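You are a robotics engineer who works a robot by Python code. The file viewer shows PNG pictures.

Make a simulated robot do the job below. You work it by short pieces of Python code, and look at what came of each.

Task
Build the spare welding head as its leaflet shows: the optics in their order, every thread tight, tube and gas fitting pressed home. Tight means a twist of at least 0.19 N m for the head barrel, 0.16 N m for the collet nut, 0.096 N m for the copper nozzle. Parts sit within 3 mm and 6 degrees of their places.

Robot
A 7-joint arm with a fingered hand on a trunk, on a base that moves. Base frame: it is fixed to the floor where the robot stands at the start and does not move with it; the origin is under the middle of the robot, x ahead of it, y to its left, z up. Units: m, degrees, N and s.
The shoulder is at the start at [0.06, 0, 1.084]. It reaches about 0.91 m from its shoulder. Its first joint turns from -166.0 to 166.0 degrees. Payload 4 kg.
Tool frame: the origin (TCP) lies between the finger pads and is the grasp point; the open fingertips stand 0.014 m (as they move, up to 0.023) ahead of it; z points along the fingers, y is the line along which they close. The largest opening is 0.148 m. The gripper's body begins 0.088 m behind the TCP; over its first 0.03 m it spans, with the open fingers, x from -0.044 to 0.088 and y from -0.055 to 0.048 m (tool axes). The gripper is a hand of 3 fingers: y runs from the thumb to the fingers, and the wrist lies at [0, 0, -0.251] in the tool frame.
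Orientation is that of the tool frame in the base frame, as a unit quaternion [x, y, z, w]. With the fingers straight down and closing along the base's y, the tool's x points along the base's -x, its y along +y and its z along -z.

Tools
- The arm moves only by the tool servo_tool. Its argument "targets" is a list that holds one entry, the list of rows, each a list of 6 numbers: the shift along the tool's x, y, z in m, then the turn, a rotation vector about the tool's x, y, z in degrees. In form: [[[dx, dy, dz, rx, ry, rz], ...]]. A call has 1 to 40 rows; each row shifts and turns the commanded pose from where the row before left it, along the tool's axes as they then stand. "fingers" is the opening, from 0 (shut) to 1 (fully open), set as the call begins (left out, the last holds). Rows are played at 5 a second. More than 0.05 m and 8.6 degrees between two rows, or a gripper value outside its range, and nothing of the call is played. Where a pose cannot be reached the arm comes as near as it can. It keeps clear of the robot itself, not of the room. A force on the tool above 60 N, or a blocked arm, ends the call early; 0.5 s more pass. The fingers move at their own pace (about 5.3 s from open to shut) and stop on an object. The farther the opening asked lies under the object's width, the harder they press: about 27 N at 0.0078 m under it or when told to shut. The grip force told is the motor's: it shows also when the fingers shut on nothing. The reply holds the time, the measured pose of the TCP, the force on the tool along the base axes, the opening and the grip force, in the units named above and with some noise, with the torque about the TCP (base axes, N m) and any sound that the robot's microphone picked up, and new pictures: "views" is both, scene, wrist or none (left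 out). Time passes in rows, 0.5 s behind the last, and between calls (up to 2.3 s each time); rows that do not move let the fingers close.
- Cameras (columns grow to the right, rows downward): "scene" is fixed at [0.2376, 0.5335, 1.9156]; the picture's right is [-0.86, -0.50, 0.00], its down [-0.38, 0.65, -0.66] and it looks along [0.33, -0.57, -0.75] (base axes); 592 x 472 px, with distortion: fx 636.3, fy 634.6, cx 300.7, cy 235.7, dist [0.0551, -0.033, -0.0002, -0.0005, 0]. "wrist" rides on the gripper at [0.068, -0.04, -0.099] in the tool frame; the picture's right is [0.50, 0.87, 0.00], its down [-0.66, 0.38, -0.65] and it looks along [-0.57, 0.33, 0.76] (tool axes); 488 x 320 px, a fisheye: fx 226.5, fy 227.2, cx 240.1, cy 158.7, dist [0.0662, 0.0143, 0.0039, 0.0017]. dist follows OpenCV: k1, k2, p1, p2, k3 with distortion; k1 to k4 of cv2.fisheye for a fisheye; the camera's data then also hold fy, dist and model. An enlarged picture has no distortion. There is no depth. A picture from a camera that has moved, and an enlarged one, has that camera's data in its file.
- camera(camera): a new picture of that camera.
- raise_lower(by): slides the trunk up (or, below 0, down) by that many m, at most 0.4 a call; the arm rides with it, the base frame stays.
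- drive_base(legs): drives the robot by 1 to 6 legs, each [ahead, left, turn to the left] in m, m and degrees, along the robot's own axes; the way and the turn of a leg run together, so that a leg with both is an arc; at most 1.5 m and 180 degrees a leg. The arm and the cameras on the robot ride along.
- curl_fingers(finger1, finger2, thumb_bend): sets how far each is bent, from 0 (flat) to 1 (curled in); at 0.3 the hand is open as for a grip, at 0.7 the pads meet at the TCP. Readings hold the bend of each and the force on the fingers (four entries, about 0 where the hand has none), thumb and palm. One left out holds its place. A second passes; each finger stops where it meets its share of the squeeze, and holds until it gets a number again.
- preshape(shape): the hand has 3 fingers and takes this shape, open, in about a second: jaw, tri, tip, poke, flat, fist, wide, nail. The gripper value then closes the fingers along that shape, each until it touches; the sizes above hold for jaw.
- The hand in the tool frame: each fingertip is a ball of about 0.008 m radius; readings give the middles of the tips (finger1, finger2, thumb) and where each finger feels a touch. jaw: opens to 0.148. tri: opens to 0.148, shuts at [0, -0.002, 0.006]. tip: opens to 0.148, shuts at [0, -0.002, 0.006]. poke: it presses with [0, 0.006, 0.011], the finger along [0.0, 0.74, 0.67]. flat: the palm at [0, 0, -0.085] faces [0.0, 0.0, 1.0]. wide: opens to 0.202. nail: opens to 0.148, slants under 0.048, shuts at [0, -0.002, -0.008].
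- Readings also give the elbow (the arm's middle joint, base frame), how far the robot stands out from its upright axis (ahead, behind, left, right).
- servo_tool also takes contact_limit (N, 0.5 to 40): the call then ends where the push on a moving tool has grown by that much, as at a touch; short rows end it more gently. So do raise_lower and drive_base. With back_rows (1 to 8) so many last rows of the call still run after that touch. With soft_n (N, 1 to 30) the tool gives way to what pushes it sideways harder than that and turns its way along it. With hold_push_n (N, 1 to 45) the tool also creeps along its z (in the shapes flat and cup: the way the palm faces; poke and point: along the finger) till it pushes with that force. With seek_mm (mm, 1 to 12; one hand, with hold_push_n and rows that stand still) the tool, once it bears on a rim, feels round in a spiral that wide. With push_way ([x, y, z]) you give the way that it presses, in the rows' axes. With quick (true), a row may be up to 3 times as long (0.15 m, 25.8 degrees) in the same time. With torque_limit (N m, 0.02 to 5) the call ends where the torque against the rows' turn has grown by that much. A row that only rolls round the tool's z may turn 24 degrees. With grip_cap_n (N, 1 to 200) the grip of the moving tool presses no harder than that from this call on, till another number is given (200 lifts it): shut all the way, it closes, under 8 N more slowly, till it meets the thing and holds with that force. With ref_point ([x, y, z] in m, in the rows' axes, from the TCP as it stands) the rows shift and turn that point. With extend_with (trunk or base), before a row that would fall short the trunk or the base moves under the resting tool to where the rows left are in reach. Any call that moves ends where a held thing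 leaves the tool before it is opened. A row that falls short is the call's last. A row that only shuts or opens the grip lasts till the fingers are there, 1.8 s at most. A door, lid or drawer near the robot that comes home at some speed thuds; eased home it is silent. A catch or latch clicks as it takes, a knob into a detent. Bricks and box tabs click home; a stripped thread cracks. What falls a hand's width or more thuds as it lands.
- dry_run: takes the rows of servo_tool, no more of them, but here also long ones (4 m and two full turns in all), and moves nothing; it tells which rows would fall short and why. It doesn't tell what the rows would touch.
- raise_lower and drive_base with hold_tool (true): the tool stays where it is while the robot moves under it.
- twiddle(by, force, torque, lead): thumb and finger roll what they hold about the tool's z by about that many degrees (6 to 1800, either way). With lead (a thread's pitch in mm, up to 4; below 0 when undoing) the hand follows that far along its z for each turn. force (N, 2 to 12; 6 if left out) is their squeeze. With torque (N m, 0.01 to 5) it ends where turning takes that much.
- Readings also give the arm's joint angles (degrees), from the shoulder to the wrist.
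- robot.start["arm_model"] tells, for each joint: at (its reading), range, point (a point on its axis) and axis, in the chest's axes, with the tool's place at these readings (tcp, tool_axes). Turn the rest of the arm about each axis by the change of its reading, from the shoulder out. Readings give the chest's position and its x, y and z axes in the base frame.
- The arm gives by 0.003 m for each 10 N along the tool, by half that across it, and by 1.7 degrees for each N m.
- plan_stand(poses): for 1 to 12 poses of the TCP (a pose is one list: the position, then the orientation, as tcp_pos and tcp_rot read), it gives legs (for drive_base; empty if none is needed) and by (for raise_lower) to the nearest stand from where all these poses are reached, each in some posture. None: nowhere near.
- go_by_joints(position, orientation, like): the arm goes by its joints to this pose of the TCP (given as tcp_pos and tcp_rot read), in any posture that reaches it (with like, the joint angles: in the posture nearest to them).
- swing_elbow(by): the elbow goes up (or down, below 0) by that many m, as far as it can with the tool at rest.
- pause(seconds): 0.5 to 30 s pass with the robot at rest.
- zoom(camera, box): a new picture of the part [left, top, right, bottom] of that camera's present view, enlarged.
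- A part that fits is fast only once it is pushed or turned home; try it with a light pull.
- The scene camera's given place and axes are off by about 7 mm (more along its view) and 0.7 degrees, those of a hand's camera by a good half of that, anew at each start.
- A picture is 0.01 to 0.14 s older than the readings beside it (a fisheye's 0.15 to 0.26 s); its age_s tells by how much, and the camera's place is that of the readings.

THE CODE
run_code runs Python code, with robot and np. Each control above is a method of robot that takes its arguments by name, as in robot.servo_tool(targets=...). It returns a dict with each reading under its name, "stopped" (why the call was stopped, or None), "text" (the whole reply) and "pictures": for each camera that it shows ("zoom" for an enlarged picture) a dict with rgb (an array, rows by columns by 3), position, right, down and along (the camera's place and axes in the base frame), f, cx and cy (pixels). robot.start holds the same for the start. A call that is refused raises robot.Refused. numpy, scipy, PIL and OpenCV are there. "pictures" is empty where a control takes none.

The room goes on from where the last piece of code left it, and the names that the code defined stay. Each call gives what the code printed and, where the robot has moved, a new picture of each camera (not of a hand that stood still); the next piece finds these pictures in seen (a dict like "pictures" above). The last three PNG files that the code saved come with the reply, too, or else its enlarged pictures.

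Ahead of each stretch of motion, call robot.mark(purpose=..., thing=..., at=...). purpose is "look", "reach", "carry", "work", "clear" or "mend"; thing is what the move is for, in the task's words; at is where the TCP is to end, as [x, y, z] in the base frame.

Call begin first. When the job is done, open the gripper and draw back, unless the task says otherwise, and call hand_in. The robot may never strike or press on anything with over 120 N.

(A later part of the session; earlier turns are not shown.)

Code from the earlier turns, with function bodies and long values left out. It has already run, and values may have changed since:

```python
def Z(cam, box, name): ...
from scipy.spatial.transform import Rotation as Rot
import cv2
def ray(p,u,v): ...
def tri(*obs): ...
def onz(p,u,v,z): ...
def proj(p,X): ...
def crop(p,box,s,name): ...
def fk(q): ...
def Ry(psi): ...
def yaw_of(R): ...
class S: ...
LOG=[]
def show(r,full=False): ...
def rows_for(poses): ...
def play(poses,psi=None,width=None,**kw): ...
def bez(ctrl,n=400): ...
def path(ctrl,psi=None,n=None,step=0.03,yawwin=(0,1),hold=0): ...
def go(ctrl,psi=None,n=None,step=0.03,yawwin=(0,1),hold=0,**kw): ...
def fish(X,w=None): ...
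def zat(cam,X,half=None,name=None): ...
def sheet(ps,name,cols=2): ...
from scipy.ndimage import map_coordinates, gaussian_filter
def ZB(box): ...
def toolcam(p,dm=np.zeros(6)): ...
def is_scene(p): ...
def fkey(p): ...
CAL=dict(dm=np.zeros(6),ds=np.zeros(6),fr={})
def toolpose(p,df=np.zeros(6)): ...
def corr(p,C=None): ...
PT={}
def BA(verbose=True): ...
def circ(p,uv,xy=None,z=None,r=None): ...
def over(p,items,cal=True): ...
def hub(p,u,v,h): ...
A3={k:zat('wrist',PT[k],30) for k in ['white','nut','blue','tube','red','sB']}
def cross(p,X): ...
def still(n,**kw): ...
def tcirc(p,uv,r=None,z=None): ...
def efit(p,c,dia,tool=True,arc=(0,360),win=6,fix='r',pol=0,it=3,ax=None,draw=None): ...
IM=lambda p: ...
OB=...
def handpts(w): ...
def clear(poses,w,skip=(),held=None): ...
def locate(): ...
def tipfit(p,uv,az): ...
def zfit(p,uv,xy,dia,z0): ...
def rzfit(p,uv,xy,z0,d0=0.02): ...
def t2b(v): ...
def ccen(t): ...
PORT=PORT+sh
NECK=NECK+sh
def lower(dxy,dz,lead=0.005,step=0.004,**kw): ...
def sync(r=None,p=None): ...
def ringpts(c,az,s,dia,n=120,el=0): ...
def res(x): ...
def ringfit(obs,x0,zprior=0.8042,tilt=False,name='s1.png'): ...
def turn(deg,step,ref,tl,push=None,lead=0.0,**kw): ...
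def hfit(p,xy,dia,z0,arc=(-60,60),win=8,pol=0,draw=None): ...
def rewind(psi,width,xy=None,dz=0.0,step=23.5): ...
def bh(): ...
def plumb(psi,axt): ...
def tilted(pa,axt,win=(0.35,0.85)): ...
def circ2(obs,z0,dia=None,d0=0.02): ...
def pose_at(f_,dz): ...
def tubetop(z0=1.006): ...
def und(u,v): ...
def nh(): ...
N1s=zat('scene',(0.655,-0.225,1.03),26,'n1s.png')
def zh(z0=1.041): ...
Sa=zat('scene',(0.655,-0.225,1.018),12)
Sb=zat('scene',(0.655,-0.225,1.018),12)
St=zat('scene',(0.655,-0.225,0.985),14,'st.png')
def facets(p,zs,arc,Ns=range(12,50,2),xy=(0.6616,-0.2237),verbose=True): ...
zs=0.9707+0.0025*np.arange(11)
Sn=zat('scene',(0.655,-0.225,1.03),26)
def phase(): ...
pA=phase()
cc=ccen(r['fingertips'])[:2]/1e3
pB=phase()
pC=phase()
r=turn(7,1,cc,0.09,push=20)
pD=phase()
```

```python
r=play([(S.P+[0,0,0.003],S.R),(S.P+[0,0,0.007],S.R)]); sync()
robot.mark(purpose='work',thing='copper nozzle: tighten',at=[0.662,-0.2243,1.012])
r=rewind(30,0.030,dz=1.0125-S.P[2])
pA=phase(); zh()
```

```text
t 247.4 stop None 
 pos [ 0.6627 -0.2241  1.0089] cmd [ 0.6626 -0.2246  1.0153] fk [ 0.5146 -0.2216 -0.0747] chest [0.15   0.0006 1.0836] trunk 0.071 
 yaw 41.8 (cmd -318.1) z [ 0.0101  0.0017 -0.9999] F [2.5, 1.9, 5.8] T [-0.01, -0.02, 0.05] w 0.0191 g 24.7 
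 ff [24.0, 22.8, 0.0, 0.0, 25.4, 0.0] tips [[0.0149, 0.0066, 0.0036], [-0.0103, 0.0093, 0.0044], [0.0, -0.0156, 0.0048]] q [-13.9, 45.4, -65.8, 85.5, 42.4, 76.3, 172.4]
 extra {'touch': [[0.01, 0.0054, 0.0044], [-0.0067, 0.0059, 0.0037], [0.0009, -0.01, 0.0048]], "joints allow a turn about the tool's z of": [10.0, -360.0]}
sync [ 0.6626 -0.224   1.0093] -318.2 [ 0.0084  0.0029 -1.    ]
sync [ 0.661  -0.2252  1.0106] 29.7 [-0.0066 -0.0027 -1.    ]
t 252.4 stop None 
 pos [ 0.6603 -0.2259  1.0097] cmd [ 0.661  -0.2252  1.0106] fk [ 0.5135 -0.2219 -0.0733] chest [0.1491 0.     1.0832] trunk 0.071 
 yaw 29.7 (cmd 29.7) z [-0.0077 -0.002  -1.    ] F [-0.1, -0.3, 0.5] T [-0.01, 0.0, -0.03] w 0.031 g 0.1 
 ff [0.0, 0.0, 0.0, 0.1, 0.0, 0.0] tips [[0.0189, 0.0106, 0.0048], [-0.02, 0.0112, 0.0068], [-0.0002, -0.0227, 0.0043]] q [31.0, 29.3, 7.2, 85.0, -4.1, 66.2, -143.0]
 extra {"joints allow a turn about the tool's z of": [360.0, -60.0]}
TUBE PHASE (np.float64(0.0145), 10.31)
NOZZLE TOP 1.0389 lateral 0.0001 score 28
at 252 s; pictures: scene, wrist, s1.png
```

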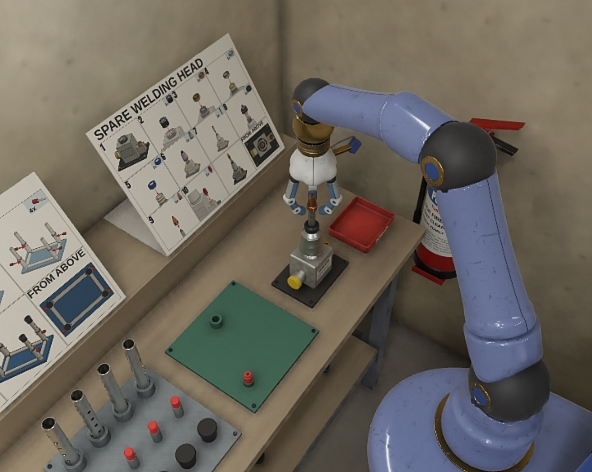

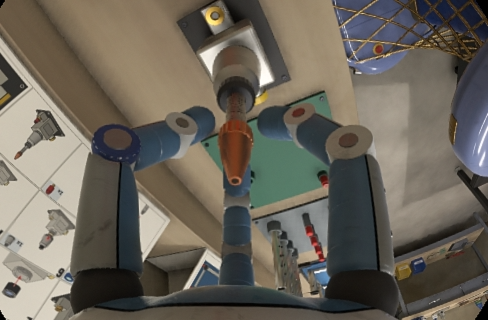

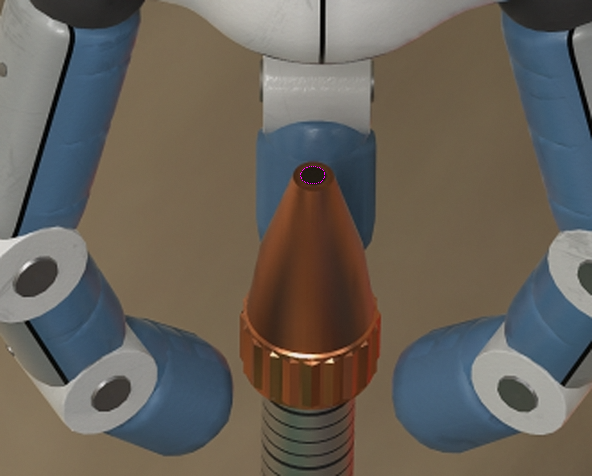

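```python
def knurl(p,z=1.0098,dia=0.0203,N=20,arc=(-38,38),xy=(0.6617,-0.2238)):
    q=corr(p); g=np.log(p['rgb'].astype(float).mean(-1)+8); a0=np.arctan2(q['position'][1]-xy[1],q['position'][0]-xy[0]); an=a0+np.radians(np.arange(arc[0],arc[1],0.5)); best=(0,0,0)
    for z_ in z+np.arange(-0.001,0.0011,0.0001):
        I=map_coordinates(g,proj(q,np.stack([xy[0]+dia/2*np.cos(an),xy[1]+dia/2*np.sin(an),0*an+z_],1)).T[::-1],order=1); I-=np.polyval(np.polyfit(an-a0,I,2),an-a0); c=2*np.mean(I*np.exp(-1j*N*an))
        if abs(c)>best[0]: best=(round(float(abs(c)),2),round(float(np.degrees(-np.angle(c))/N)%(360/N),1),round(float(z_),4))
    print('KNURL',best)
knurl(pA)
T=np.array([0.6622,-0.2241,1.0135])
r=play([(T,Ry(30))]*4,psi=30,width=0,grip_cap_n=12)
r=still(3,hold_push_n=15); cc=ccen(r['fingertips'])[:2]/1e3; sync()
ps=[phase()]; knurl(ps[-1])
for k in range(3):
    r=turn(8,2,cc,float(np.clip(0.16-r['wrist_torque'][2],0.07,0.15)),push=15); ps.append(phase()); knurl(ps[-1])
    if r['stopped'] or r['wrist_torque'][2]>0.14: break
sheet([crop(p,(200,80,420,340),2,None) for p in ps],'k3.png',4)
```

```text
KNURL (0.36, 12.4, 1.0096)
t 253.7 stop None 
 pos [ 0.6611 -0.2235  1.0128] cmd [ 0.6622 -0.2241  1.0135] fk [ 0.5133 -0.2214 -0.0708] chest [0.1492 0.     1.0832] trunk 0.071 
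 yaw 29.8 (cmd 30.0) z [ 0.0014  0.0024 -1.    ] F [0.8, 0.0, -0.2] T [-0.01, 0.02, -0.03] w 0.0193 g 8.4 
 ff [6.7, 7.7, 0.0, 0.0, 7.7, 0.1] tips [[0.013, 0.0086, 0.0052], [-0.0131, 0.0066, 0.005], [-0.0004, -0.0169, 0.0043]] q [31.2, 28.9, 7.3, 85.2, -3.8, 66.1, -143.3]
 extra {'mean force': [0.01, -0.4, 0.34], 'touch': [[0.0086, 0.0045, 0.0049], [-0.0084, 0.0046, 0.0046], [-0.001, -0.0113, 0.0052]], "joints allow a turn about the tool's z of": [360.0, -30.0]}
t 254.5 stop None 
 pos [ 0.6623 -0.2242  1.0075] cmd [ 0.6622 -0.2241  1.0135] fk [ 0.5145 -0.2208 -0.0747] chest [ 0.1488 -0.0005  1.0846] trunk 0.071 
 yaw 29.9 (cmd 30.0) z [ 0.0063 -0.0004 -1.    ] F [-0.1, -0.9, 12.2] T [-0.02, -0.03, -0.02] w 0.0198 g 11.5 
 ff [11.3, 12.8, 0.0, 0.0, 12.1, 0.0] tips [[0.013, 0.0082, 0.0042], [-0.0131, 0.0066, 0.005], [0.0004, -0.0156, 0.0042]] q [31.2, 29.1, 7.4, 85.6, -3.8, 65.3, -143.3]
 extra {'mean force': [0.34, -0.33, 8.25], 'touch': [[0.0084, 0.005, 0.0034], [-0.0078, 0.0048, 0.0048], [-0.0011, -0.0104, 0.0047]], "joints allow a turn about the tool's z of": [360.0, -70.0]}
sync [ 0.6624 -0.2236  1.0085] 29.84 [ 0.0053 -0.0001 -1.    ]
TUBE PHASE (np.float64(0.0157), 0.79)
KNURL (0.41, 13.7, 1.0094)
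sync [ 0.6627 -0.2244  1.0079] 22.04 [ 0.0065  0.0013 -1.    ]
t 255.8 stop None 
 pos [ 0.6632 -0.2241  1.0069] cmd [ 0.6627 -0.2244  1.0079] fk [ 0.5147 -0.222  -0.0756] chest [ 0.1491 -0.0005  1.0845] trunk 0.071 
 yaw 22.0 (cmd 22.0) z [ 0.0082 -0.0004 -1.    ] F [1.6, -0.1, 15.2] T [0.04, 0.01, 0.04] w 0.0201 g 12.2 
 ff [12.2, 13.0, 0.0, 0.0, 12.9, 0.0] tips [[0.0132, 0.0072, 0.0038], [-0.0111, 0.0091, 0.0043], [0.0004, -0.0156, 0.0042]] q [30.3, 29.2, 5.9, 85.5, -2.9, 65.2, -136.2]
 extra {'touch': [[0.01, 0.0037, 0.0049], [-0.007, 0.0063, 0.0038], [-0.0005, -0.0097, 0.0053]], "joints allow a turn about the tool's z of": [350.0, -40.0]}
 turned 7.8 cc [ 0.37 -0.59 15.01]
TUBE PHASE (np.float64(0.0177), 1.9)
KNURL (0.39, 14.5, 1.0094)
sync [ 0.663  -0.224   1.0074] 14.14 [ 0.0093 -0.0009 -1.    ]
t 257.0 stop None 
 pos [ 0.663  -0.2232  1.0071] cmd [ 0.663  -0.224   1.0074] fk [ 0.5153 -0.2228 -0.0762] chest [ 0.1489 -0.0005  1.0845] trunk 0.071 
 yaw 14.3 (cmd 14.1) z [ 0.0082 -0.001  -1.    ] F [1.9, -0.7, 12.4] T [-0.01, 0.0, 0.09] w 0.0203 g 12.1 
 ff [12.1, 12.7, 0.0, 0.0, 14.1, 0.0] tips [[0.0144, 0.0075, 0.0046], [-0.0111, 0.0091, 0.0043], [-0.0007, -0.0143, 0.005]] q [29.2, 29.1, 4.3, 85.7, -2.1, 64.7, -128.9]
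 extra {'touch': [[0.0103, 0.006, 0.0057], [-0.0067, 0.0066, 0.0034], [0.0005, -0.0104, 0.0035]], "joints allow a turn about the tool's z of": [340.0, -80.0]}
 turned 7.9 cc [ 1.16  0.54 14.96]
TUBE PHASE (np.float64(0.0197), 11.14)
KNURL (0.4, 11.9, 1.0093)
sync [ 0.662  -0.224   1.0056] 6.4 [ 0.0057 -0.0044 -1.    ]
t 258.3 stop None 
 pos [ 0.6624 -0.2234  1.0052] cmd [ 0.662  -0.224   1.0056] fk [ 0.5148 -0.222  -0.0779] chest [ 0.1488 -0.0006  1.0845] trunk 0.071 
 yaw 6.4 (cmd 6.4) z [ 0.0063 -0.0057 -1.    ] F [2.5, -2.1, 13.2] T [-0.02, 0.01, 0.17] w 0.0195 g 12.2 
 ff [11.9, 12.7, 0.0, 0.1, 13.7, 0.0] tips [[0.0144, 0.0075, 0.0046], [-0.012, 0.0085, 0.0053], [-0.0007, -0.0143, 0.005]] q [27.9, 29.2, 2.7, 85.8, -1.5, 64.7, -121.6]
 extra {'touch': [[0.0094, 0.0063, 0.0047], [-0.0073, 0.0054, 0.005], [0.0009, -0.0099, 0.0041]], "joints allow a turn about the tool's z of": [330.0, -90.0]}
 turned 7.7 cc [ 0.92  0.7  15.09]
TUBE PHASE (np.float64(0.0207), 5.79)
KNURL (0.38, 4.9, 1.0096)
at 258 s; pictures: scene, wrist, k3.png
```

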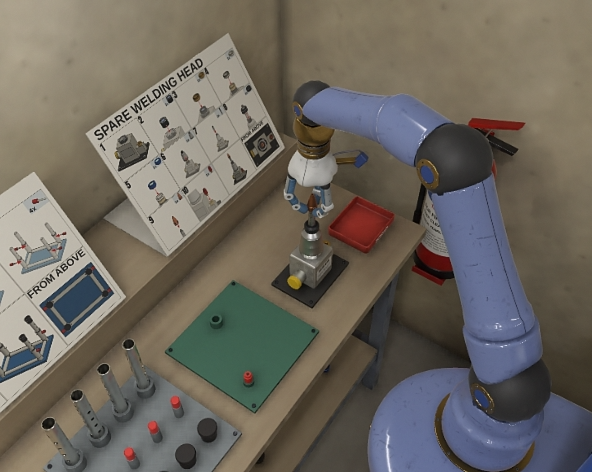

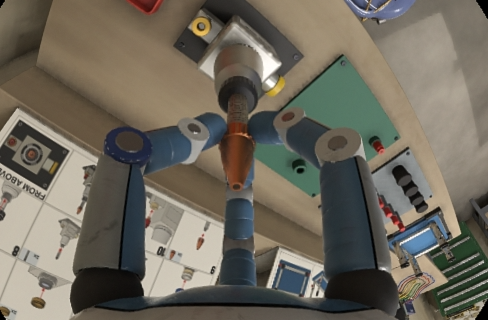

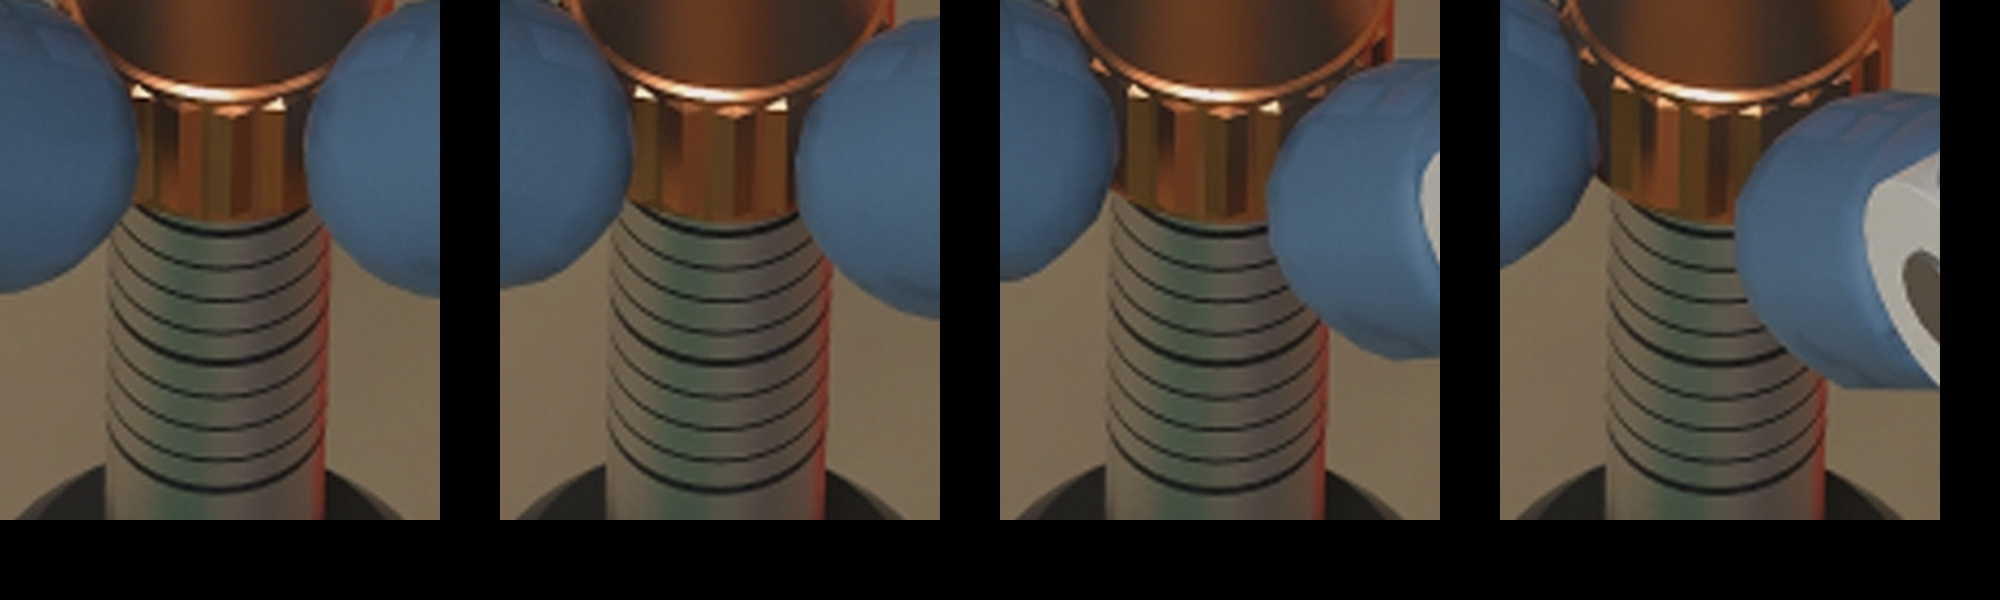

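```python
for k in range(4):
    r=robot.pause(seconds=0.5); S.last=r; print(r['t'],r['contact_force'],r['wrist_torque'],r.get('mean force'),r['tcp_pos'],r.get('heard'))
print(r['text']); p=phase(); knurl(p)
print('free-air torque z',np.round([np.mean([l[2]['wrist_torque'][2] for l in LOG if l[2]['grip_force']<0.5]),np.std([l[2]['wrist_torque'][2] for l in LOG if l[2]['grip_force']<0.5])],3))
```

```text
258.8 [1.8, -2.5, 13.5] [0.02, 0.01, 0.15] [1.57, -1.98, 14.17] [0.6623, -0.2234, 1.0052] None
259.4 [1.4, -3.2, 13.4] [0.02, 0.04, 0.11] [1.11, -2.34, 13.62] [0.6623, -0.2234, 1.0051] None
259.9 [0.7, -2.1, 14.5] [0.03, -0.01, 0.13] [1.04, -2.25, 13.3] [0.6622, -0.2234, 1.0051] None
260.4 [1.2, -2.3, 14.6] [0.02, -0.02, 0.13] [1.17, -1.97, 13.71] [0.6623, -0.2234, 1.005] None
t: 260.4
tcp_pos: [0.6623, -0.2234, 1.005]
tcp_rot: [-0.055, 0.998, -0.002, 0.003]
contact_force: [1.2, -2.3, 14.6]
mean force: [1.17, -1.97, 13.71]
wrist_torque: [0.02, -0.02, 0.13]
gripper_width: 0.0196
grip_force: 12.3
shape: tip
bend: [0.66, 0.67, 0.65]
finger forces: [10.6, 13.7, 0.1, 0.0, 13.4, 0.1]
fingertips: [[0.0133, 0.0085, 0.0045], [-0.0126, 0.0081, 0.0049], [-0.0007, -0.0143, 0.005]]
touch: [[0.0082, 0.0074, 0.005], [-0.0077, 0.0066, 0.0051], [-0.0002, -0.0105, 0.0044]]
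joint angles: [27.9, 29.2, 2.7, 85.8, -1.5, 64.6, -121.5]
elbow: [0.3797, -0.0905, 1.3601]
trunk travel left (down, up): [-0.519, 0.071]
robot x, y, heading: [0.1482, 0.0005, -0.3]
stands out: [0.566, 0.286, 0.322, 0.29]
chest position: [0.1488, -0.0007, 1.0845]
chest axes: [[1.0, -0.0041, 0.0006], [0.0041, 1.0, -0.0001], [-0.0006, 0.0001, 1.0]]
TUBE PHASE (np.float64(0.0067), 5.1)
KNURL (0.41, 17.2, 1.0093)
free-air torque z [-0.001  0.017]
at 260 s; pictures: scene, wrist, 542_zoom.png
```

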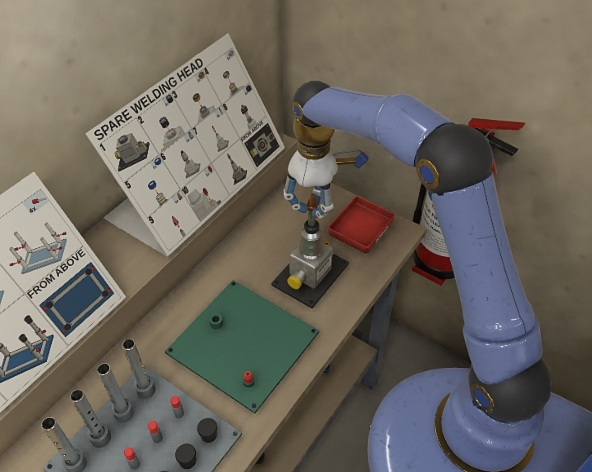

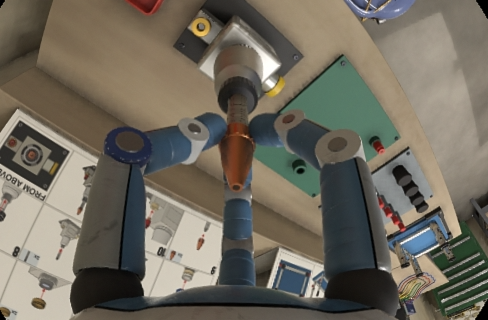

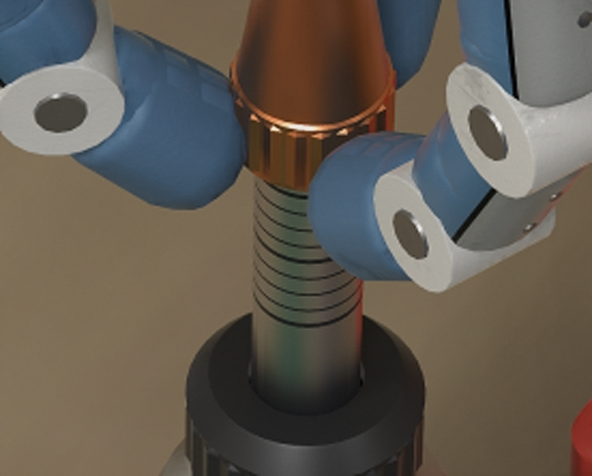

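```python
ps.append(p)
for j,pp in enumerate([pA]+ps):
    print(j,facets(pp,zs[0:3],(-55,45),Ns=[32],verbose=False),facets(pp,zs[0:8],(-55,5),Ns=[32],verbose=False),[facets(pp,zs[[k]],(-55,45),Ns=[32],verbose=False)[32][1] for k in range(3)]); knurl(pp)
sheet([crop(pp,(200,80,420,340),3,None) for pp in ps[-3:]],'k3.png',3)
```

```text
0 {32: (np.float64(0.0153), 10.15)} {32: (np.float64(0.0086), 9.03)} [10.03, 11.17, 8.23]
KNURL (0.36, 12.4, 1.0096)
1 {32: (np.float64(0.017), 0.52)} {32: (np.float64(0.0185), 0.81)} [0.4, 0.63, 0.49]
KNURL (0.41, 13.7, 1.0094)
2 {32: (np.float64(0.0187), 1.52)} {32: (np.float64(0.0214), 2.06)} [1.17, 1.8, 1.43]
KNURL (0.39, 14.5, 1.0094)
3 {32: (np.float64(0.0182), 10.6)} {32: (np.float64(0.0056), 8.57)} [10.46, 9.59, 0.13]
KNURL (0.4, 11.9, 1.0093)
4 {32: (np.float64(0.0105), 5.13)} {32: (np.float64(0.0051), 6.79)} [5.26, 5.8, 1.82]
KNURL (0.38, 4.9, 1.0096)
5 {32: (np.float64(0.0185), 11.18)} {32: (np.float64(0.0055), 9.21)} [11.13, 10.22, 0.3]
KNURL (0.41, 17.2, 1.0093)
at 260 s; pictures: none, as the robot has not moved
```

```python
sync()
robot.mark(purpose='work',thing='tube: check with a light pull',at=[float(x) for x in S.P])
r=play([(S.P+[0,0,z_],S.R) for z_ in (0.002,0.0045,0.0065,0.0065,0.0065)])
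fz=r.get('mean force',r['contact_force'])[2]
if fz>-3:
    d=float(np.clip((fz+4)*0.00035,0.0005,0.003)); r=play([(S.P+[0,0,d],S.R)]*3)
zh()
```

```text
sync [ 0.6621 -0.224   1.0055] 6.3 [ 0.0061 -0.004  -1.    ]
t 261.9 stop None 
 pos [ 0.6619 -0.2254  1.0066] cmd [ 0.6621 -0.224   1.012 ] fk [ 0.5142 -0.2215 -0.0763] chest [ 0.148  -0.0004  1.0843] trunk 0.072 
 yaw 6.1 (cmd 6.3) z [ 0.0038  0.0042 -1.    ] F [1.5, -1.9, 3.4] T [0.01, -0.02, 0.02] w 0.0191 g 12.4 
 ff [9.1, 12.0, 0.0, 0.0, 11.6, 0.1] tips [[0.0129, 0.0104, 0.0058], [-0.0126, 0.0081, 0.0049], [-0.0007, -0.0143, 0.005]] q [28.1, 29.2, 2.8, 85.5, -1.2, 65.3, -121.4]
 extra {'mean force': [0.98, -2.38, 2.53], 'touch': [[0.0083, 0.0071, 0.0048], [-0.0082, 0.0058, 0.005], [0.0006, -0.0102, 0.0046]], "joints allow a turn about the tool's z of": [330.0, -90.0]}
t 263.0 stop None 
 pos [ 0.6616 -0.2251  1.0084] cmd [ 0.6621 -0.224   1.0143] fk [ 0.5144 -0.2216 -0.0749] chest [ 0.1483 -0.0005  1.0843] trunk 0.072 
 yaw 6.0 (cmd 6.3) z [ 0.0018  0.0041 -1.    ] F [2.3, -1.6, 0.5] T [-0.02, 0.0, -0.01] w 0.019 g 12.5 
 ff [8.8, 11.7, 0.1, 0.1, 11.1, 0.1] tips [[0.0128, 0.0093, 0.0046], [-0.0126, 0.0081, 0.0049], [0.0005, -0.0152, 0.0047]] q [28.1, 29.1, 2.8, 85.4, -1.2, 65.4, -121.4]
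 extra {'mean force': [1.75, -2.7, -0.04], 'touch': [[0.0082, 0.007, 0.0053], [-0.0076, 0.0059, 0.004], [0.0003, -0.0098, 0.0054]], "joints allow a turn about the tool's z of": [330.0, -90.0]}
NOZZLE TOP 1.0386 lateral 0.0002 score 45
at 263 s; pictures: scene, wrist, s1.png
```

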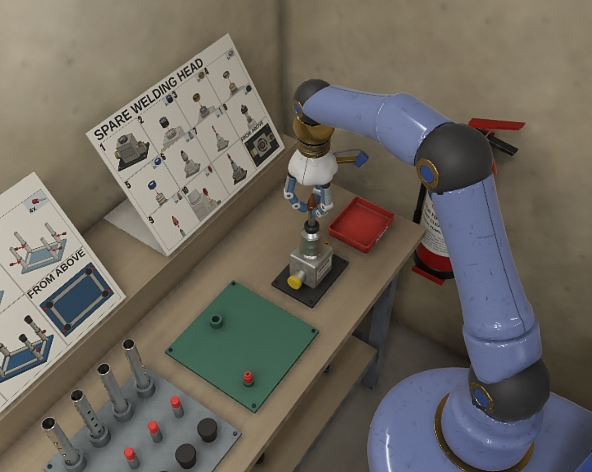

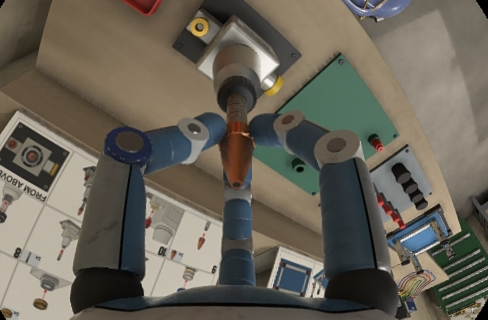

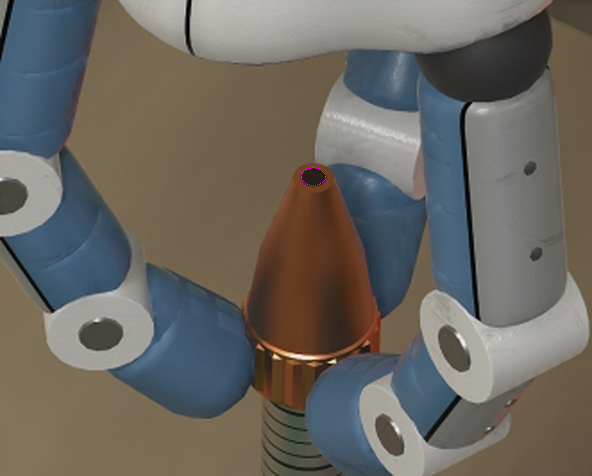

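```python
r=play([(S.P+[0,0,0.0028],S.R)]*3); h=zh(); fz=r['mean force'][2]
if h<1.0395 and fz<-1.5:
    robot.mark(purpose='clear',thing='copper nozzle',at=[0.662,-0.224,1.07])
    r=still(1,width=0.030); sync(); zh()
Pw=Z('wrist',[165,0,275,110],'pw.png'); Ps=zat('scene',(0.655,-0.25,0.87),30,'ps.png')
```

```text
t 264.1 stop None 
 pos [ 0.6626 -0.2243  1.0091] cmd [ 0.6621 -0.224   1.0171] fk [ 0.514  -0.2224 -0.0741] chest [ 0.1485 -0.0004  1.0843] trunk 0.072 
 yaw 6.0 (cmd 6.3) z [ 0.0018  0.0041 -1.    ] F [0.7, -1.4, -2.3] T [-0.01, 0.02, -0.02] w 0.0184 g 12.2 
 ff [8.5, 10.1, 0.1, 0.0, 9.0, 0.0] tips [[0.0134, 0.0094, 0.0066], [-0.0133, 0.0081, 0.0056], [0.0005, -0.0152, 0.0047]] q [28.2, 29.2, 2.8, 85.1, -1.2, 65.8, -121.3]
 extra {'mean force': [-0.02, -1.15, -1.57], 'touch': [[0.0094, 0.0065, 0.006], [-0.0088, 0.0066, 0.0058], [0.0004, -0.0103, 0.0053]], "joints allow a turn about the tool's z of": [330.0, -90.0]}
NOZZLE TOP 1.0387 lateral 0.0001 score 44
t 265.5 stop None 
 pos [ 0.6617 -0.2241  1.012 ] cmd [ 0.6621 -0.224   1.0171] fk [ 0.514  -0.2225 -0.0718] chest [ 0.1481 -0.0002  1.0843] trunk 0.072 
 yaw 6.0 (cmd 6.3) z [ 0.0018  0.0041 -1.    ] F [0.4, -1.0, 0.3] T [0.02, -0.04, -0.01] w 0.0292 g 0.0 
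 ff [0.0, 0.0, 0.0, 0.1, 0.0, 0.1] tips [[0.0202, 0.0101, 0.0058], [-0.0205, 0.0114, 0.0052], [0.0, -0.0229, 0.0058]] q [28.2, 29.0, 2.8, 85.0, -1.2, 66.0, -121.3]
 extra {'mean force': [-0.19, -0.14, -2.28], "joints allow a turn about the tool's z of": [330.0, -90.0]}
sync [ 0.6618 -0.2245  1.0113] 5.86 [ 0.0016  0.0038 -1.    ]
NOZZLE TOP 1.0389 lateral 0.0001 score 45
pw.png (488, 488, 3) {'position': array([ 0.5981, -0.2709,  1.1097]), 'right': array([-0.5856,  0.8106,  0.0024]), 'down': array([0.6127, 0.4407, 0.6561]), 'along': array([ 0.5307,  0.3857, -0.7547]), 'f': 798.7, 'cx': 329.7, 'cy': 661.6, 'age_s': 0.182}
at 266 s; pictures: scene, wrist, s1.png, pw.png, ps.png
```

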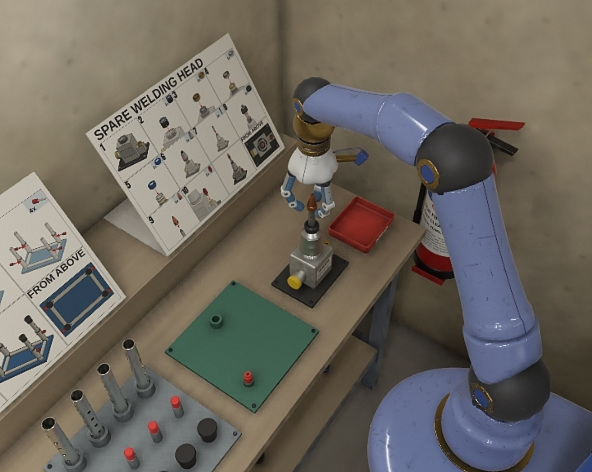

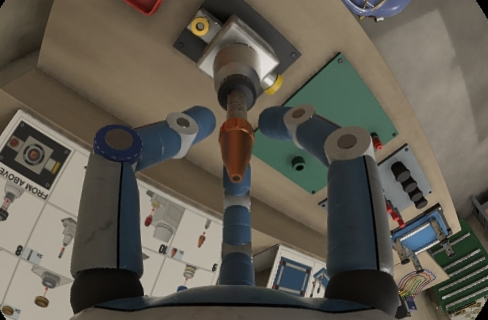

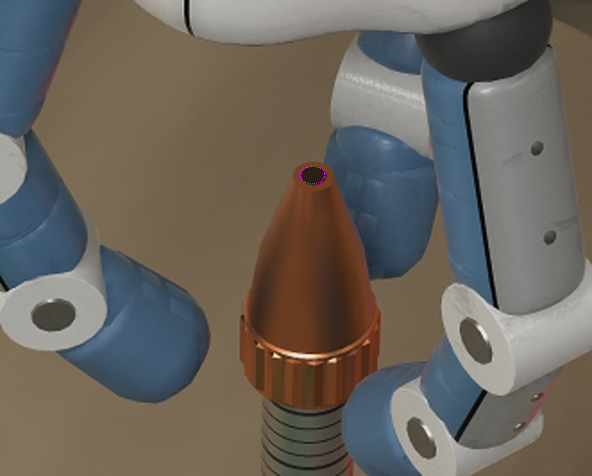

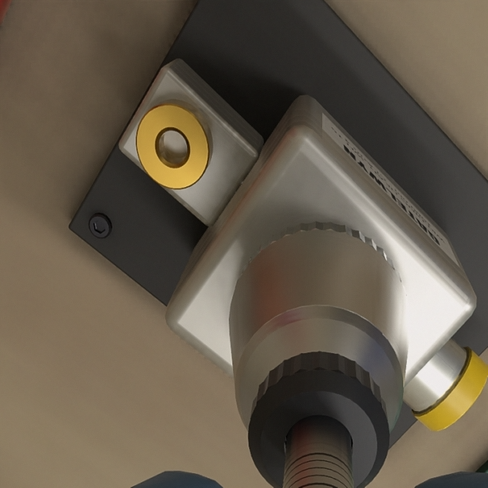

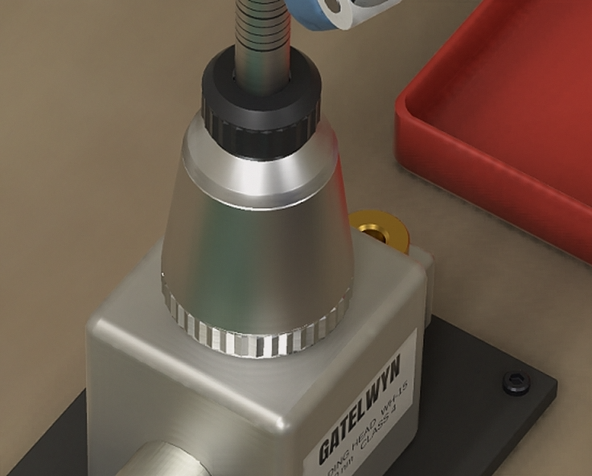

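```python
tp=locate(); q=corr(Pw); q['position']=q['position']+tp-toolpose(Pw)[0]
eu=(NECK-PORT)[:2]; Lp=np.linalg.norm(eu); eu/=Lp; ev=np.array([eu[1],-eu[0]]); print('port-axis',Lp,np.degrees(np.arctan2(eu[1],eu[0])))
for nm,uv,z_ in [('corner',(302,128),0.8675),('corner',(170,318),0.8675),('corner',(473,303),0.8675),('sil',(165,312),0.866),('edge',(232,198),0.866),('blk',(166,68),0.826),('blk',(120,147),0.826),('blk',(256,153),0.826),('blk',(208,222),0.826)]:
    X=onz(q,*uv,z_)[:2]-PORT[:2]; print(nm,round(X@eu*1e3,1),round(X@ev*1e3,1))
for uv in [(88,325),(292,440),(426,268)]:
    X=onz(corr(Ps),*uv,0.866)[:2]-NECK[:2]; print('scene corner',round(X@eu*1e3,1),round(X@ev*1e3,1))
def fray(u,v):
    w=robot.start['pictures']['wrist']; K=np.array([[w['f'],0,w['cx']],[0,w['fy'],w['cy']],[0,0,1]]); x=cv2.fisheye.undistortPoints(np.array([[[u,v]]],float),K,w['dist'])[0,0]; return dict(f=1.,cx=0.,cy=0.),x[0],x[1]
def hubT(p,u,v,h):
    o,d=ray(toolcam(p,CAL['dm']),u,v); X=o+d*(h-o[0])/d[0]; return np.array([-X[1],X[2]])
pz=dict(f=788.5,cx=244.2,cy=372.5)
print('tube grip f1 (tip r 13.8)',hub(pz,398,234,0.0098),hub(*fray(330,146),0.0115),'thumb (8.3)',hubT(pz,125,280,0.0098),hubT(*fray(143,148),0.0125))
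print('now f1 (22.6)',hub(*fray(297,113),0.0098),hub(*fray(347,140),0.0115),'thumb',hubT(*fray(183,121),0.0098))
print('w 42 f1 (29)',hub(*fray(310,107),0.0098),hub(*fray(358,138),0.0115))
Hs=zat('scene',(0.655,-0.225,1.10),62,'hs.png'); Hw=Z('wrist',[196,150,276,300],'hw.png')
```

```text
fit c(mm) [ 658.2  -281.45  829.19] dia 21.32 med 0.07
  tcp by port [ 0.6601 -0.2239  1.0174]
port-axis 0.05760668364000828 84.28148952679743
corner 24.0 -33.3
corner 25.4 30.4
corner 91.4 -34.0
sil 23.4 30.5
edge 20.1 -7.6
blk -13.0 -13.4
blk -12.5 12.7
blk 20.3 -14.3
blk 20.5 11.5
scene corner 36.6 29.9
scene corner 36.1 -37.1
scene corner -33.6 -32.5
tube grip f1 (tip r 13.8) [ 0.0312 -0.0146] [ 0.0444 -0.0448] thumb (8.3) [ 0.0211 -0.0176] [ 0.0428 -0.0459]
now f1 (22.6) [ 0.038  -0.0143] [ 0.0505 -0.0454] thumb [ 0.0328 -0.017 ]
w 42 f1 (29) [ 0.0445 -0.0142] [ 0.054  -0.0466]
hw.png (488, 488, 3) {'position': array([ 0.5981, -0.2709,  1.1097]), 'right': array([-0.5856,  0.8106,  0.0024]), 'down': array([0.6127, 0.4407, 0.6561]), 'along': array([ 0.5307,  0.3857, -0.7547]), 'f': 659.9, 'cx': 257.5, 'cy': 25.3, 'age_s': 0.182}
at 266 s; pictures: hs.png, hw.png
```

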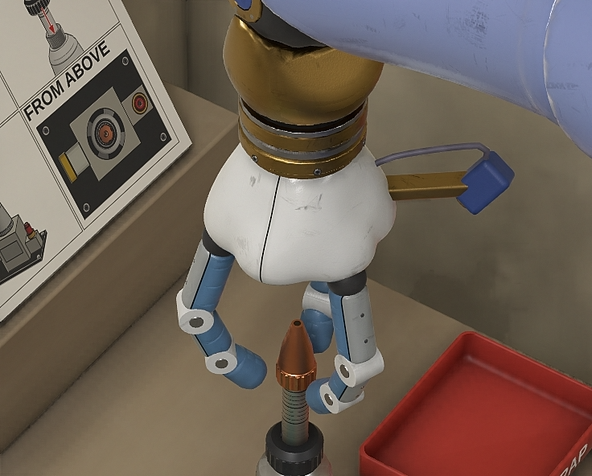

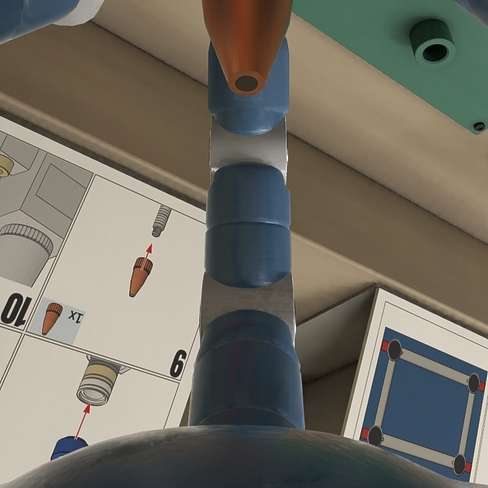

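```python
def handsurf(rt):
    pts=[]; tag=[]
    for az,r_ in zip(np.radians([30,150,270]),rt):
        e=np.array([np.cos(az),np.sin(az),0]); n=np.array([-e[1],e[0],0]); k=np.array([0,0,1.])
        J=[e*(r_+0.002)+k*0.006,e*(0.0312+0.85*(r_-0.0138))-k*0.0148,e*(0.0444+0.65*(r_-0.0138))-k*0.045,e*0.036-k*0.088]
        for i,(ra,rb) in enumerate([(0.009,0.008),(0.0085,0.0095),(0.010,0.0105)]):
            for s_ in np.linspace(0,1,8): pts.append(np.r_[J[i]*(1-s_)+J[i+1]*s_,ra*(1-s_)+rb*s_]); tag.append('link')
        for Jc,ra,hw in [(J[1],0.0085,0.009),(J[2],0.0105,0.0105)]:
            for a_ in np.linspace(0,6.28,24):
                for sg in (-1,1): pts.append(np.r_[Jc+ra*(np.cos(a_)*e+np.sin(a_)*k)+sg*hw*n,0]); tag.append('hub')
    for z_,ra in [(-0.085,0.04),(-0.095,0.047),(-0.11,0.048),(-0.125,0.046),(-0.136,0.04),(-0.16,0.032),(-0.19,0.037),(-0.21,0.037),(-0.25,0.045)]:
        for a_ in np.linspace(0,6.28,48): pts.append([ra*np.cos(a_),ra*np.sin(a_),z_,0]); tag.append('palm')
    pts.append([0.075,-0.043,-0.11,0.02]); tag.append('cam')
    return np.array(pts),np.array(tag)
def headdist(X):
    d=X[:,:2]-NECK[:2]; q_=np.stack([np.abs(d@eu)-0.033,np.abs(d@ev)-0.031,X[:,2]-0.8656],1); box=np.linalg.norm(np.maximum(q_,0),axis=1)+np.minimum(q_.max(1),0)-0.003
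    rr=np.linalg.norm(d,axis=1); col=np.min([np.where(X[:,2]<z_,rr-r_,np.hypot(np.maximum(rr-r_,0),X[:,2]-z_)) for r_,z_ in [(0.0265,0.88),(0.025,0.90),(0.023,0.926),(0.018,0.934),(0.0157,0.954),(0.0102,1.039)]],0)
    return box,col
def hclear(P,R,rt):
    H,tag=handsurf(rt); X=H[:,:3]@R.T+P; b_,c_=headdist(X)
    return {t:(round(float((b_-H[:,3])[tag==t].min()*1e3),1),round(float((c_-H[:,3])[tag==t].min()*1e3),1)) for t in ['link','hub','palm']}
PSI=-5.7
def Rlean(th): return Rot.from_rotvec(np.r_[ev,0]*np.radians(th)).as_matrix()@Ry(PSI)
def grip_pose(base,th,hthumb=0.0083):
    R=Rlean(th); c=np.array(base)+[0,0,hthumb+0.0157*np.sin(np.radians(th))]; return c-R@np.array([0,0.001,0.006]),R
for th in (0,8,10,12,15):
    P,R=grip_pose(PORT,th); print(th,P,R[:,2],hclear(P,R,[0.0143,0.0143,0.0128]),'open',hclear(P,R,[0.019]*3),'up5',hclear(P+[0,0,0.005],R,[0.0143,0.0143,0.0128]))
rc=PT['red']; print(rc,circ(A3['red'],[(21,160),(60,88),(130,62),(165,72)],xy=np.r_[rc[:2],0.802],r=0.0081),circ(A3['red'],[(108,235),(160,168),(240,129),(290,148)],xy=np.r_[rc[:2],0.816]))
p=zat('scene',(0.624,0.069,0.825),14); efit(p,rc,0.006,tool=False,fix='',win=8,pol=1,it=4)
```

```text
0 [ 0.6561 -0.282   0.8502] [ 0.  0. -1.] {'link': (-2.1, 15.8), 'hub': (-4.6, 15.2), 'palm': (66.6, -4.0)} open {'link': (-3.7, 15.7), 'hub': (-4.3, 15.2), 'palm': (66.6, -4.0)} up5 {'link': (-0.8, 15.8), 'hub': (-3.9, 15.2), 'palm': (71.6, -4.0)}
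8 [ 0.656  -0.2828  0.8522] [ 0.0139  0.1385 -0.9903] {'link': (1.8, 17.0), 'hub': (-1.9, 16.9), 'palm': (72.4, 10.5)} open {'link': (-0.0, 16.0), 'hub': (-2.9, 17.1), 'palm': (72.4, 10.5)} up5 {'link': (3.1, 17.0), 'hub': (0.1, 16.9), 'palm': (77.3, 11.1)}
10 [ 0.656  -0.283   0.8526] [ 0.0173  0.1728 -0.9848] {'link': (2.8, 17.0), 'hub': (-1.0, 17.4), 'palm': (73.9, 14.2)} open {'link': (1.1, 16.1), 'hub': (-2.4, 17.5), 'palm': (73.9, 14.2)} up5 {'link': (3.8, 17.0), 'hub': (1.5, 17.4), 'palm': (78.8, 15.2)}
12 [ 0.6559 -0.2832  0.8531] [ 0.0207  0.2069 -0.9781] {'link': (3.9, 17.0), 'hub': (0.0, 17.9), 'palm': (75.4, 18.1)} open {'link': (2.0, 16.1), 'hub': (-1.6, 18.0), 'palm': (75.4, 18.1)} up5 {'link': (4.4, 17.0), 'hub': (2.8, 17.9), 'palm': (80.3, 19.2)}
15 [ 0.6559 -0.2835  0.8538] [ 0.0258  0.2575 -0.9659] {'link': (5.0, 17.1), 'hub': (1.7, 18.7), 'palm': (77.6, 24.0)} open {'link': (3.0, 16.2), 'hub': (0.3, 18.8), 'palm': (77.6, 24.0)} up5 {'link': (5.2, 17.1), 'hub': (4.7, 18.7), 'palm': (82.4, 25.2)}
[0.6317 0.0729 0.8232] (array([0.6317, 0.0729, 0.8011, 0.0162]), 0.35) (array([0.6317, 0.0729, 0.8177, 0.0159]), 0.29)
  fit c(mm) [631.63  72.89 823.24] dia 6.00 med 0.04
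at 266 s; pictures: 561_zoom.png
```

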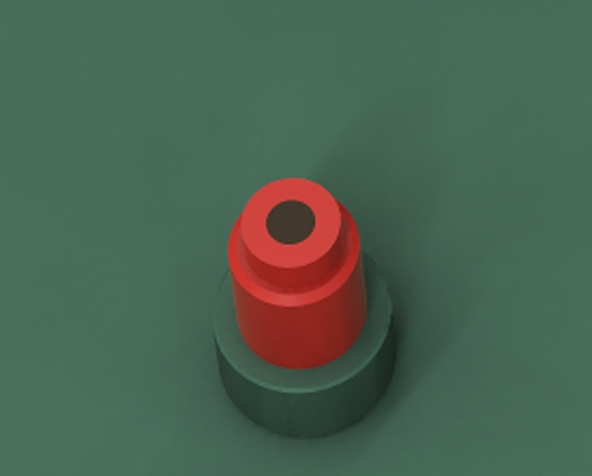

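```python
TH=11
OB['stack']=(NECK[0],NECK[1],[(0.027,0.88),(0.025,0.90),(0.021,0.926),(0.0157,0.954),(0.0103,1.012),(0.009,1.022),(0.006,1.032),(0.004,1.040)])
def lean(pa,th0,th1,win=(0.3,0.85)):
    n=len(pa); return [(p_,Rot.from_rotvec(np.r_[ev,0]*np.radians(th0+(th1-th0)*np.clip(((k+1)/n-win[0])/(win[1]-win[0]),0,1))).as_matrix()@R_) for k,(p_,R_) in enumerate(pa)]
Pg,Rg=grip_pose([rc[0],rc[1],0.8015],TH); print(Pg)
T=Pg+[0,0,0.008]
pa=lean(path([S.P+[0,0,0.09],S.P+[-0.003,0.03,0.12],T+[0,-0.02,0.2],T+[0,0,0.1],T],psi=PSI,step=0.045,hold=1),0,TH)
cl=clear(pa,0.030); print(len(pa),cl)
if min(cl.values())>2.5:
    robot.mark(purpose='reach',thing='gas fitting',at=[float(x) for x in Pg])
    r=play(pa,psi=PSI)
    G1=Z('wrist',[195,85,285,175],'g1.png'); print(toolpose(G1)[0]); Gs=zat('scene',(0.624,0.069,0.825),22,'gs.png')
```

```text
[0.6315 0.0708 0.8185]
18 {'red': np.float64(4.9), 'stack': np.float64(3.2)}
t 269.3 stop None 
 pos [0.6316 0.0704 0.8252] cmd [0.6315 0.0708 0.8265] fk [ 0.4821  0.0738 -0.2575] chest [ 0.1482 -0.0001  1.0844] trunk 0.072 
 yaw -5.6 (cmd -5.7) z [ 0.0193  0.1885 -0.9819] F [-0.5, 0.2, -0.8] T [0.0, 0.04, -0.01] w 0.0296 g 0.0 
 ff [0.1, 0.0, 0.0, 0.0, 0.0, 0.0] tips [[0.0202, 0.0101, 0.0058], [-0.0205, 0.0114, 0.0052], [0.0, -0.0229, 0.0058]] q [7.3, 36.6, 13.3, 114.5, 6.1, 28.1, -86.7]
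 extra {"joints allow a turn about the tool's z of": [310.0, -140.0]}
g1.png (488, 488, 3) {'position': array([0.5581, 0.0202, 0.9154]), 'right': array([-0.415 ,  0.895 ,  0.1634]), 'down': array([0.6769, 0.1838, 0.7128]), 'along': array([ 0.6079,  0.4065, -0.6821]), 'f': 1181.6, 'cx': 244.4, 'cy': 400.3, 'age_s': 0.176}
[0.6316 0.0708 0.8253]
at 269 s; pictures: scene, wrist, g1.png, gs.png
```

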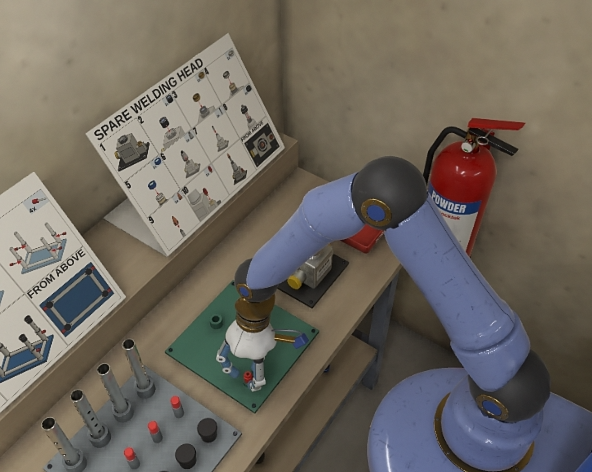

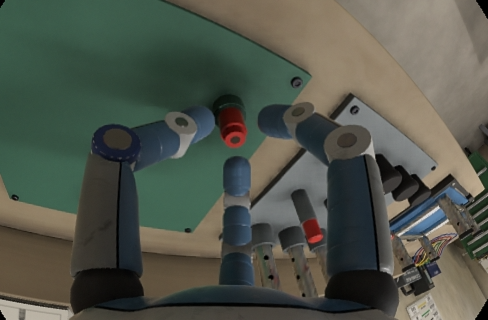

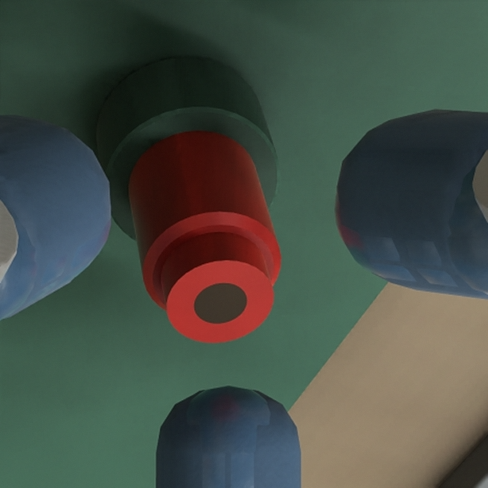

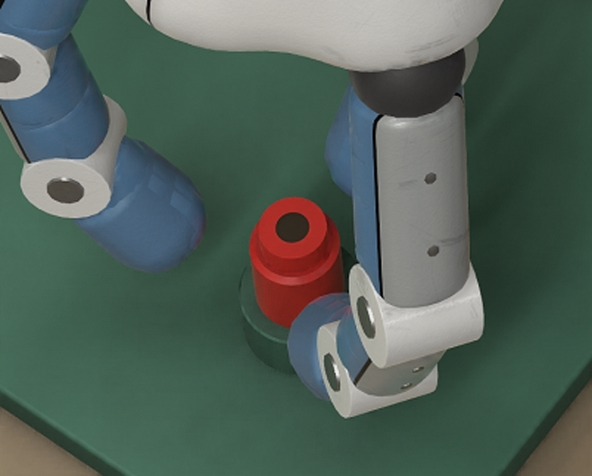

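```python
tp,Rt=toolpose(G1)
ft,e=tri((corr(G1),220.5,303),(corr(Gs),293,227)); print(ft,e)
ft2,DF=efit(G1,ft,0.012,tool=False,fix='z',win=3,pol=-1)
fs=circ(G1,[(143,275),(281,262),(208,211),(160,235),(262,226)],xy=np.r_[ft[:2],0.817]); fb_=circ(G1,[(135,163),(160,140),(193,131),(228,138),(250,156)],xy=np.r_[ft[:2],0.802],r=fs[0][3]/2); print(fs,fb_)
Pg,Rg=grip_pose([ft[0],ft[1],fb_[0][2]],TH); d=Pg-tp; print(d)
if np.linalg.norm(d[:2])<0.003 and -0.010<d[2]<-0.004:
    T=S.P+d; r=play([(S.P+d*f_,S.R) for f_ in (0.35,0.75,1)])
    Ga=ZB([195,85,285,175]); fa_,_=efit(Ga,ft2,DF,tool=False,fix='r',win=16,pol=-1,it=5); print('tcp by fitting',toolpose(Ga)[0]+ft2-fa_,Pg)
    r=still(3,width=0,grip_cap_n=6); print(ccen(r['fingertips']))
    G2=ZB([195,85,285,175]); Gs2=zat('scene',(0.624,0.069,0.825),22); sheet([Ga,G2,Gs2],'g2.png',3)
```

```text
[0.6325 0.0718 0.8213] [0.4, 0.4]
  fit c(mm) [632.94  71.74 821.27] dia 12.38 med 0.02
(array([0.6325, 0.0718, 0.8153, 0.0159]), 0.24) (array([0.6325, 0.0718, 0.7992, 0.0159]), 0.22)
[ 0.0007 -0.0011 -0.0091]
t 270.1 stop None 
 pos [0.6329 0.0697 0.8179] cmd [0.6322 0.0697 0.8174] fk [ 0.4822  0.0716 -0.2666] chest [ 0.1482 -0.0001  1.0843] trunk 0.072 
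 yaw -5.6 (cmd -5.7) z [ 0.0193  0.1885 -0.9819] F [0.2, 0.7, -0.4] T [0.05, -0.02, -0.01] w 0.0296 g 0.0 
 ff [0.0, 0.1, 0.0, 0.0, 0.1, 0.0] tips [[0.0202, 0.0101, 0.0058], [-0.0205, 0.0114, 0.0052], [0.0, -0.0229, 0.0058]] q [7.5, 37.9, 13.2, 114.4, 5.9, 27.0, -86.9]
 extra {"joints allow a turn about the tool's z of": [310.0, -140.0]}
  fit c(mm) [634.08  72.92 821.62] dia 12.38 med 0.03
tcp by fitting [0.6312 0.0689 0.817 ] [0.6323 0.0697 0.8162]
t 272.0 stop None 
 pos [0.6327 0.0697 0.8181] cmd [0.6322 0.0697 0.8174] fk [ 0.4822  0.0716 -0.2659] chest [ 0.1481 -0.0001  1.0843] trunk 0.072 
 yaw -5.6 (cmd -5.7) z [ 0.0193  0.1885 -0.9819] F [-1.0, 0.4, -0.4] T [0.01, 0.0, 0.0] w 0.0131 g 4.9 
 ff [4.5, 3.6, 0.1, 0.0, 4.0, 0.0] tips [[0.0123, 0.0055, 0.0056], [-0.0132, 0.0069, 0.0055], [-0.0006, -0.0137, 0.0063]] q [7.5, 37.8, 13.2, 114.4, 5.9, 27.1, -86.9]
 extra {'mean force': [-0.35, 0.12, 0.13], 'touch': [[0.0055, 0.0023, 0.0049], [-0.0081, 0.0036, 0.0047], [-0.0016, -0.0073, 0.006]], "joints allow a turn about the tool's z of": [310.0, -140.0]}
[-0.77  0.35 14.05]
at 272 s; pictures: scene, wrist, g2.png
```

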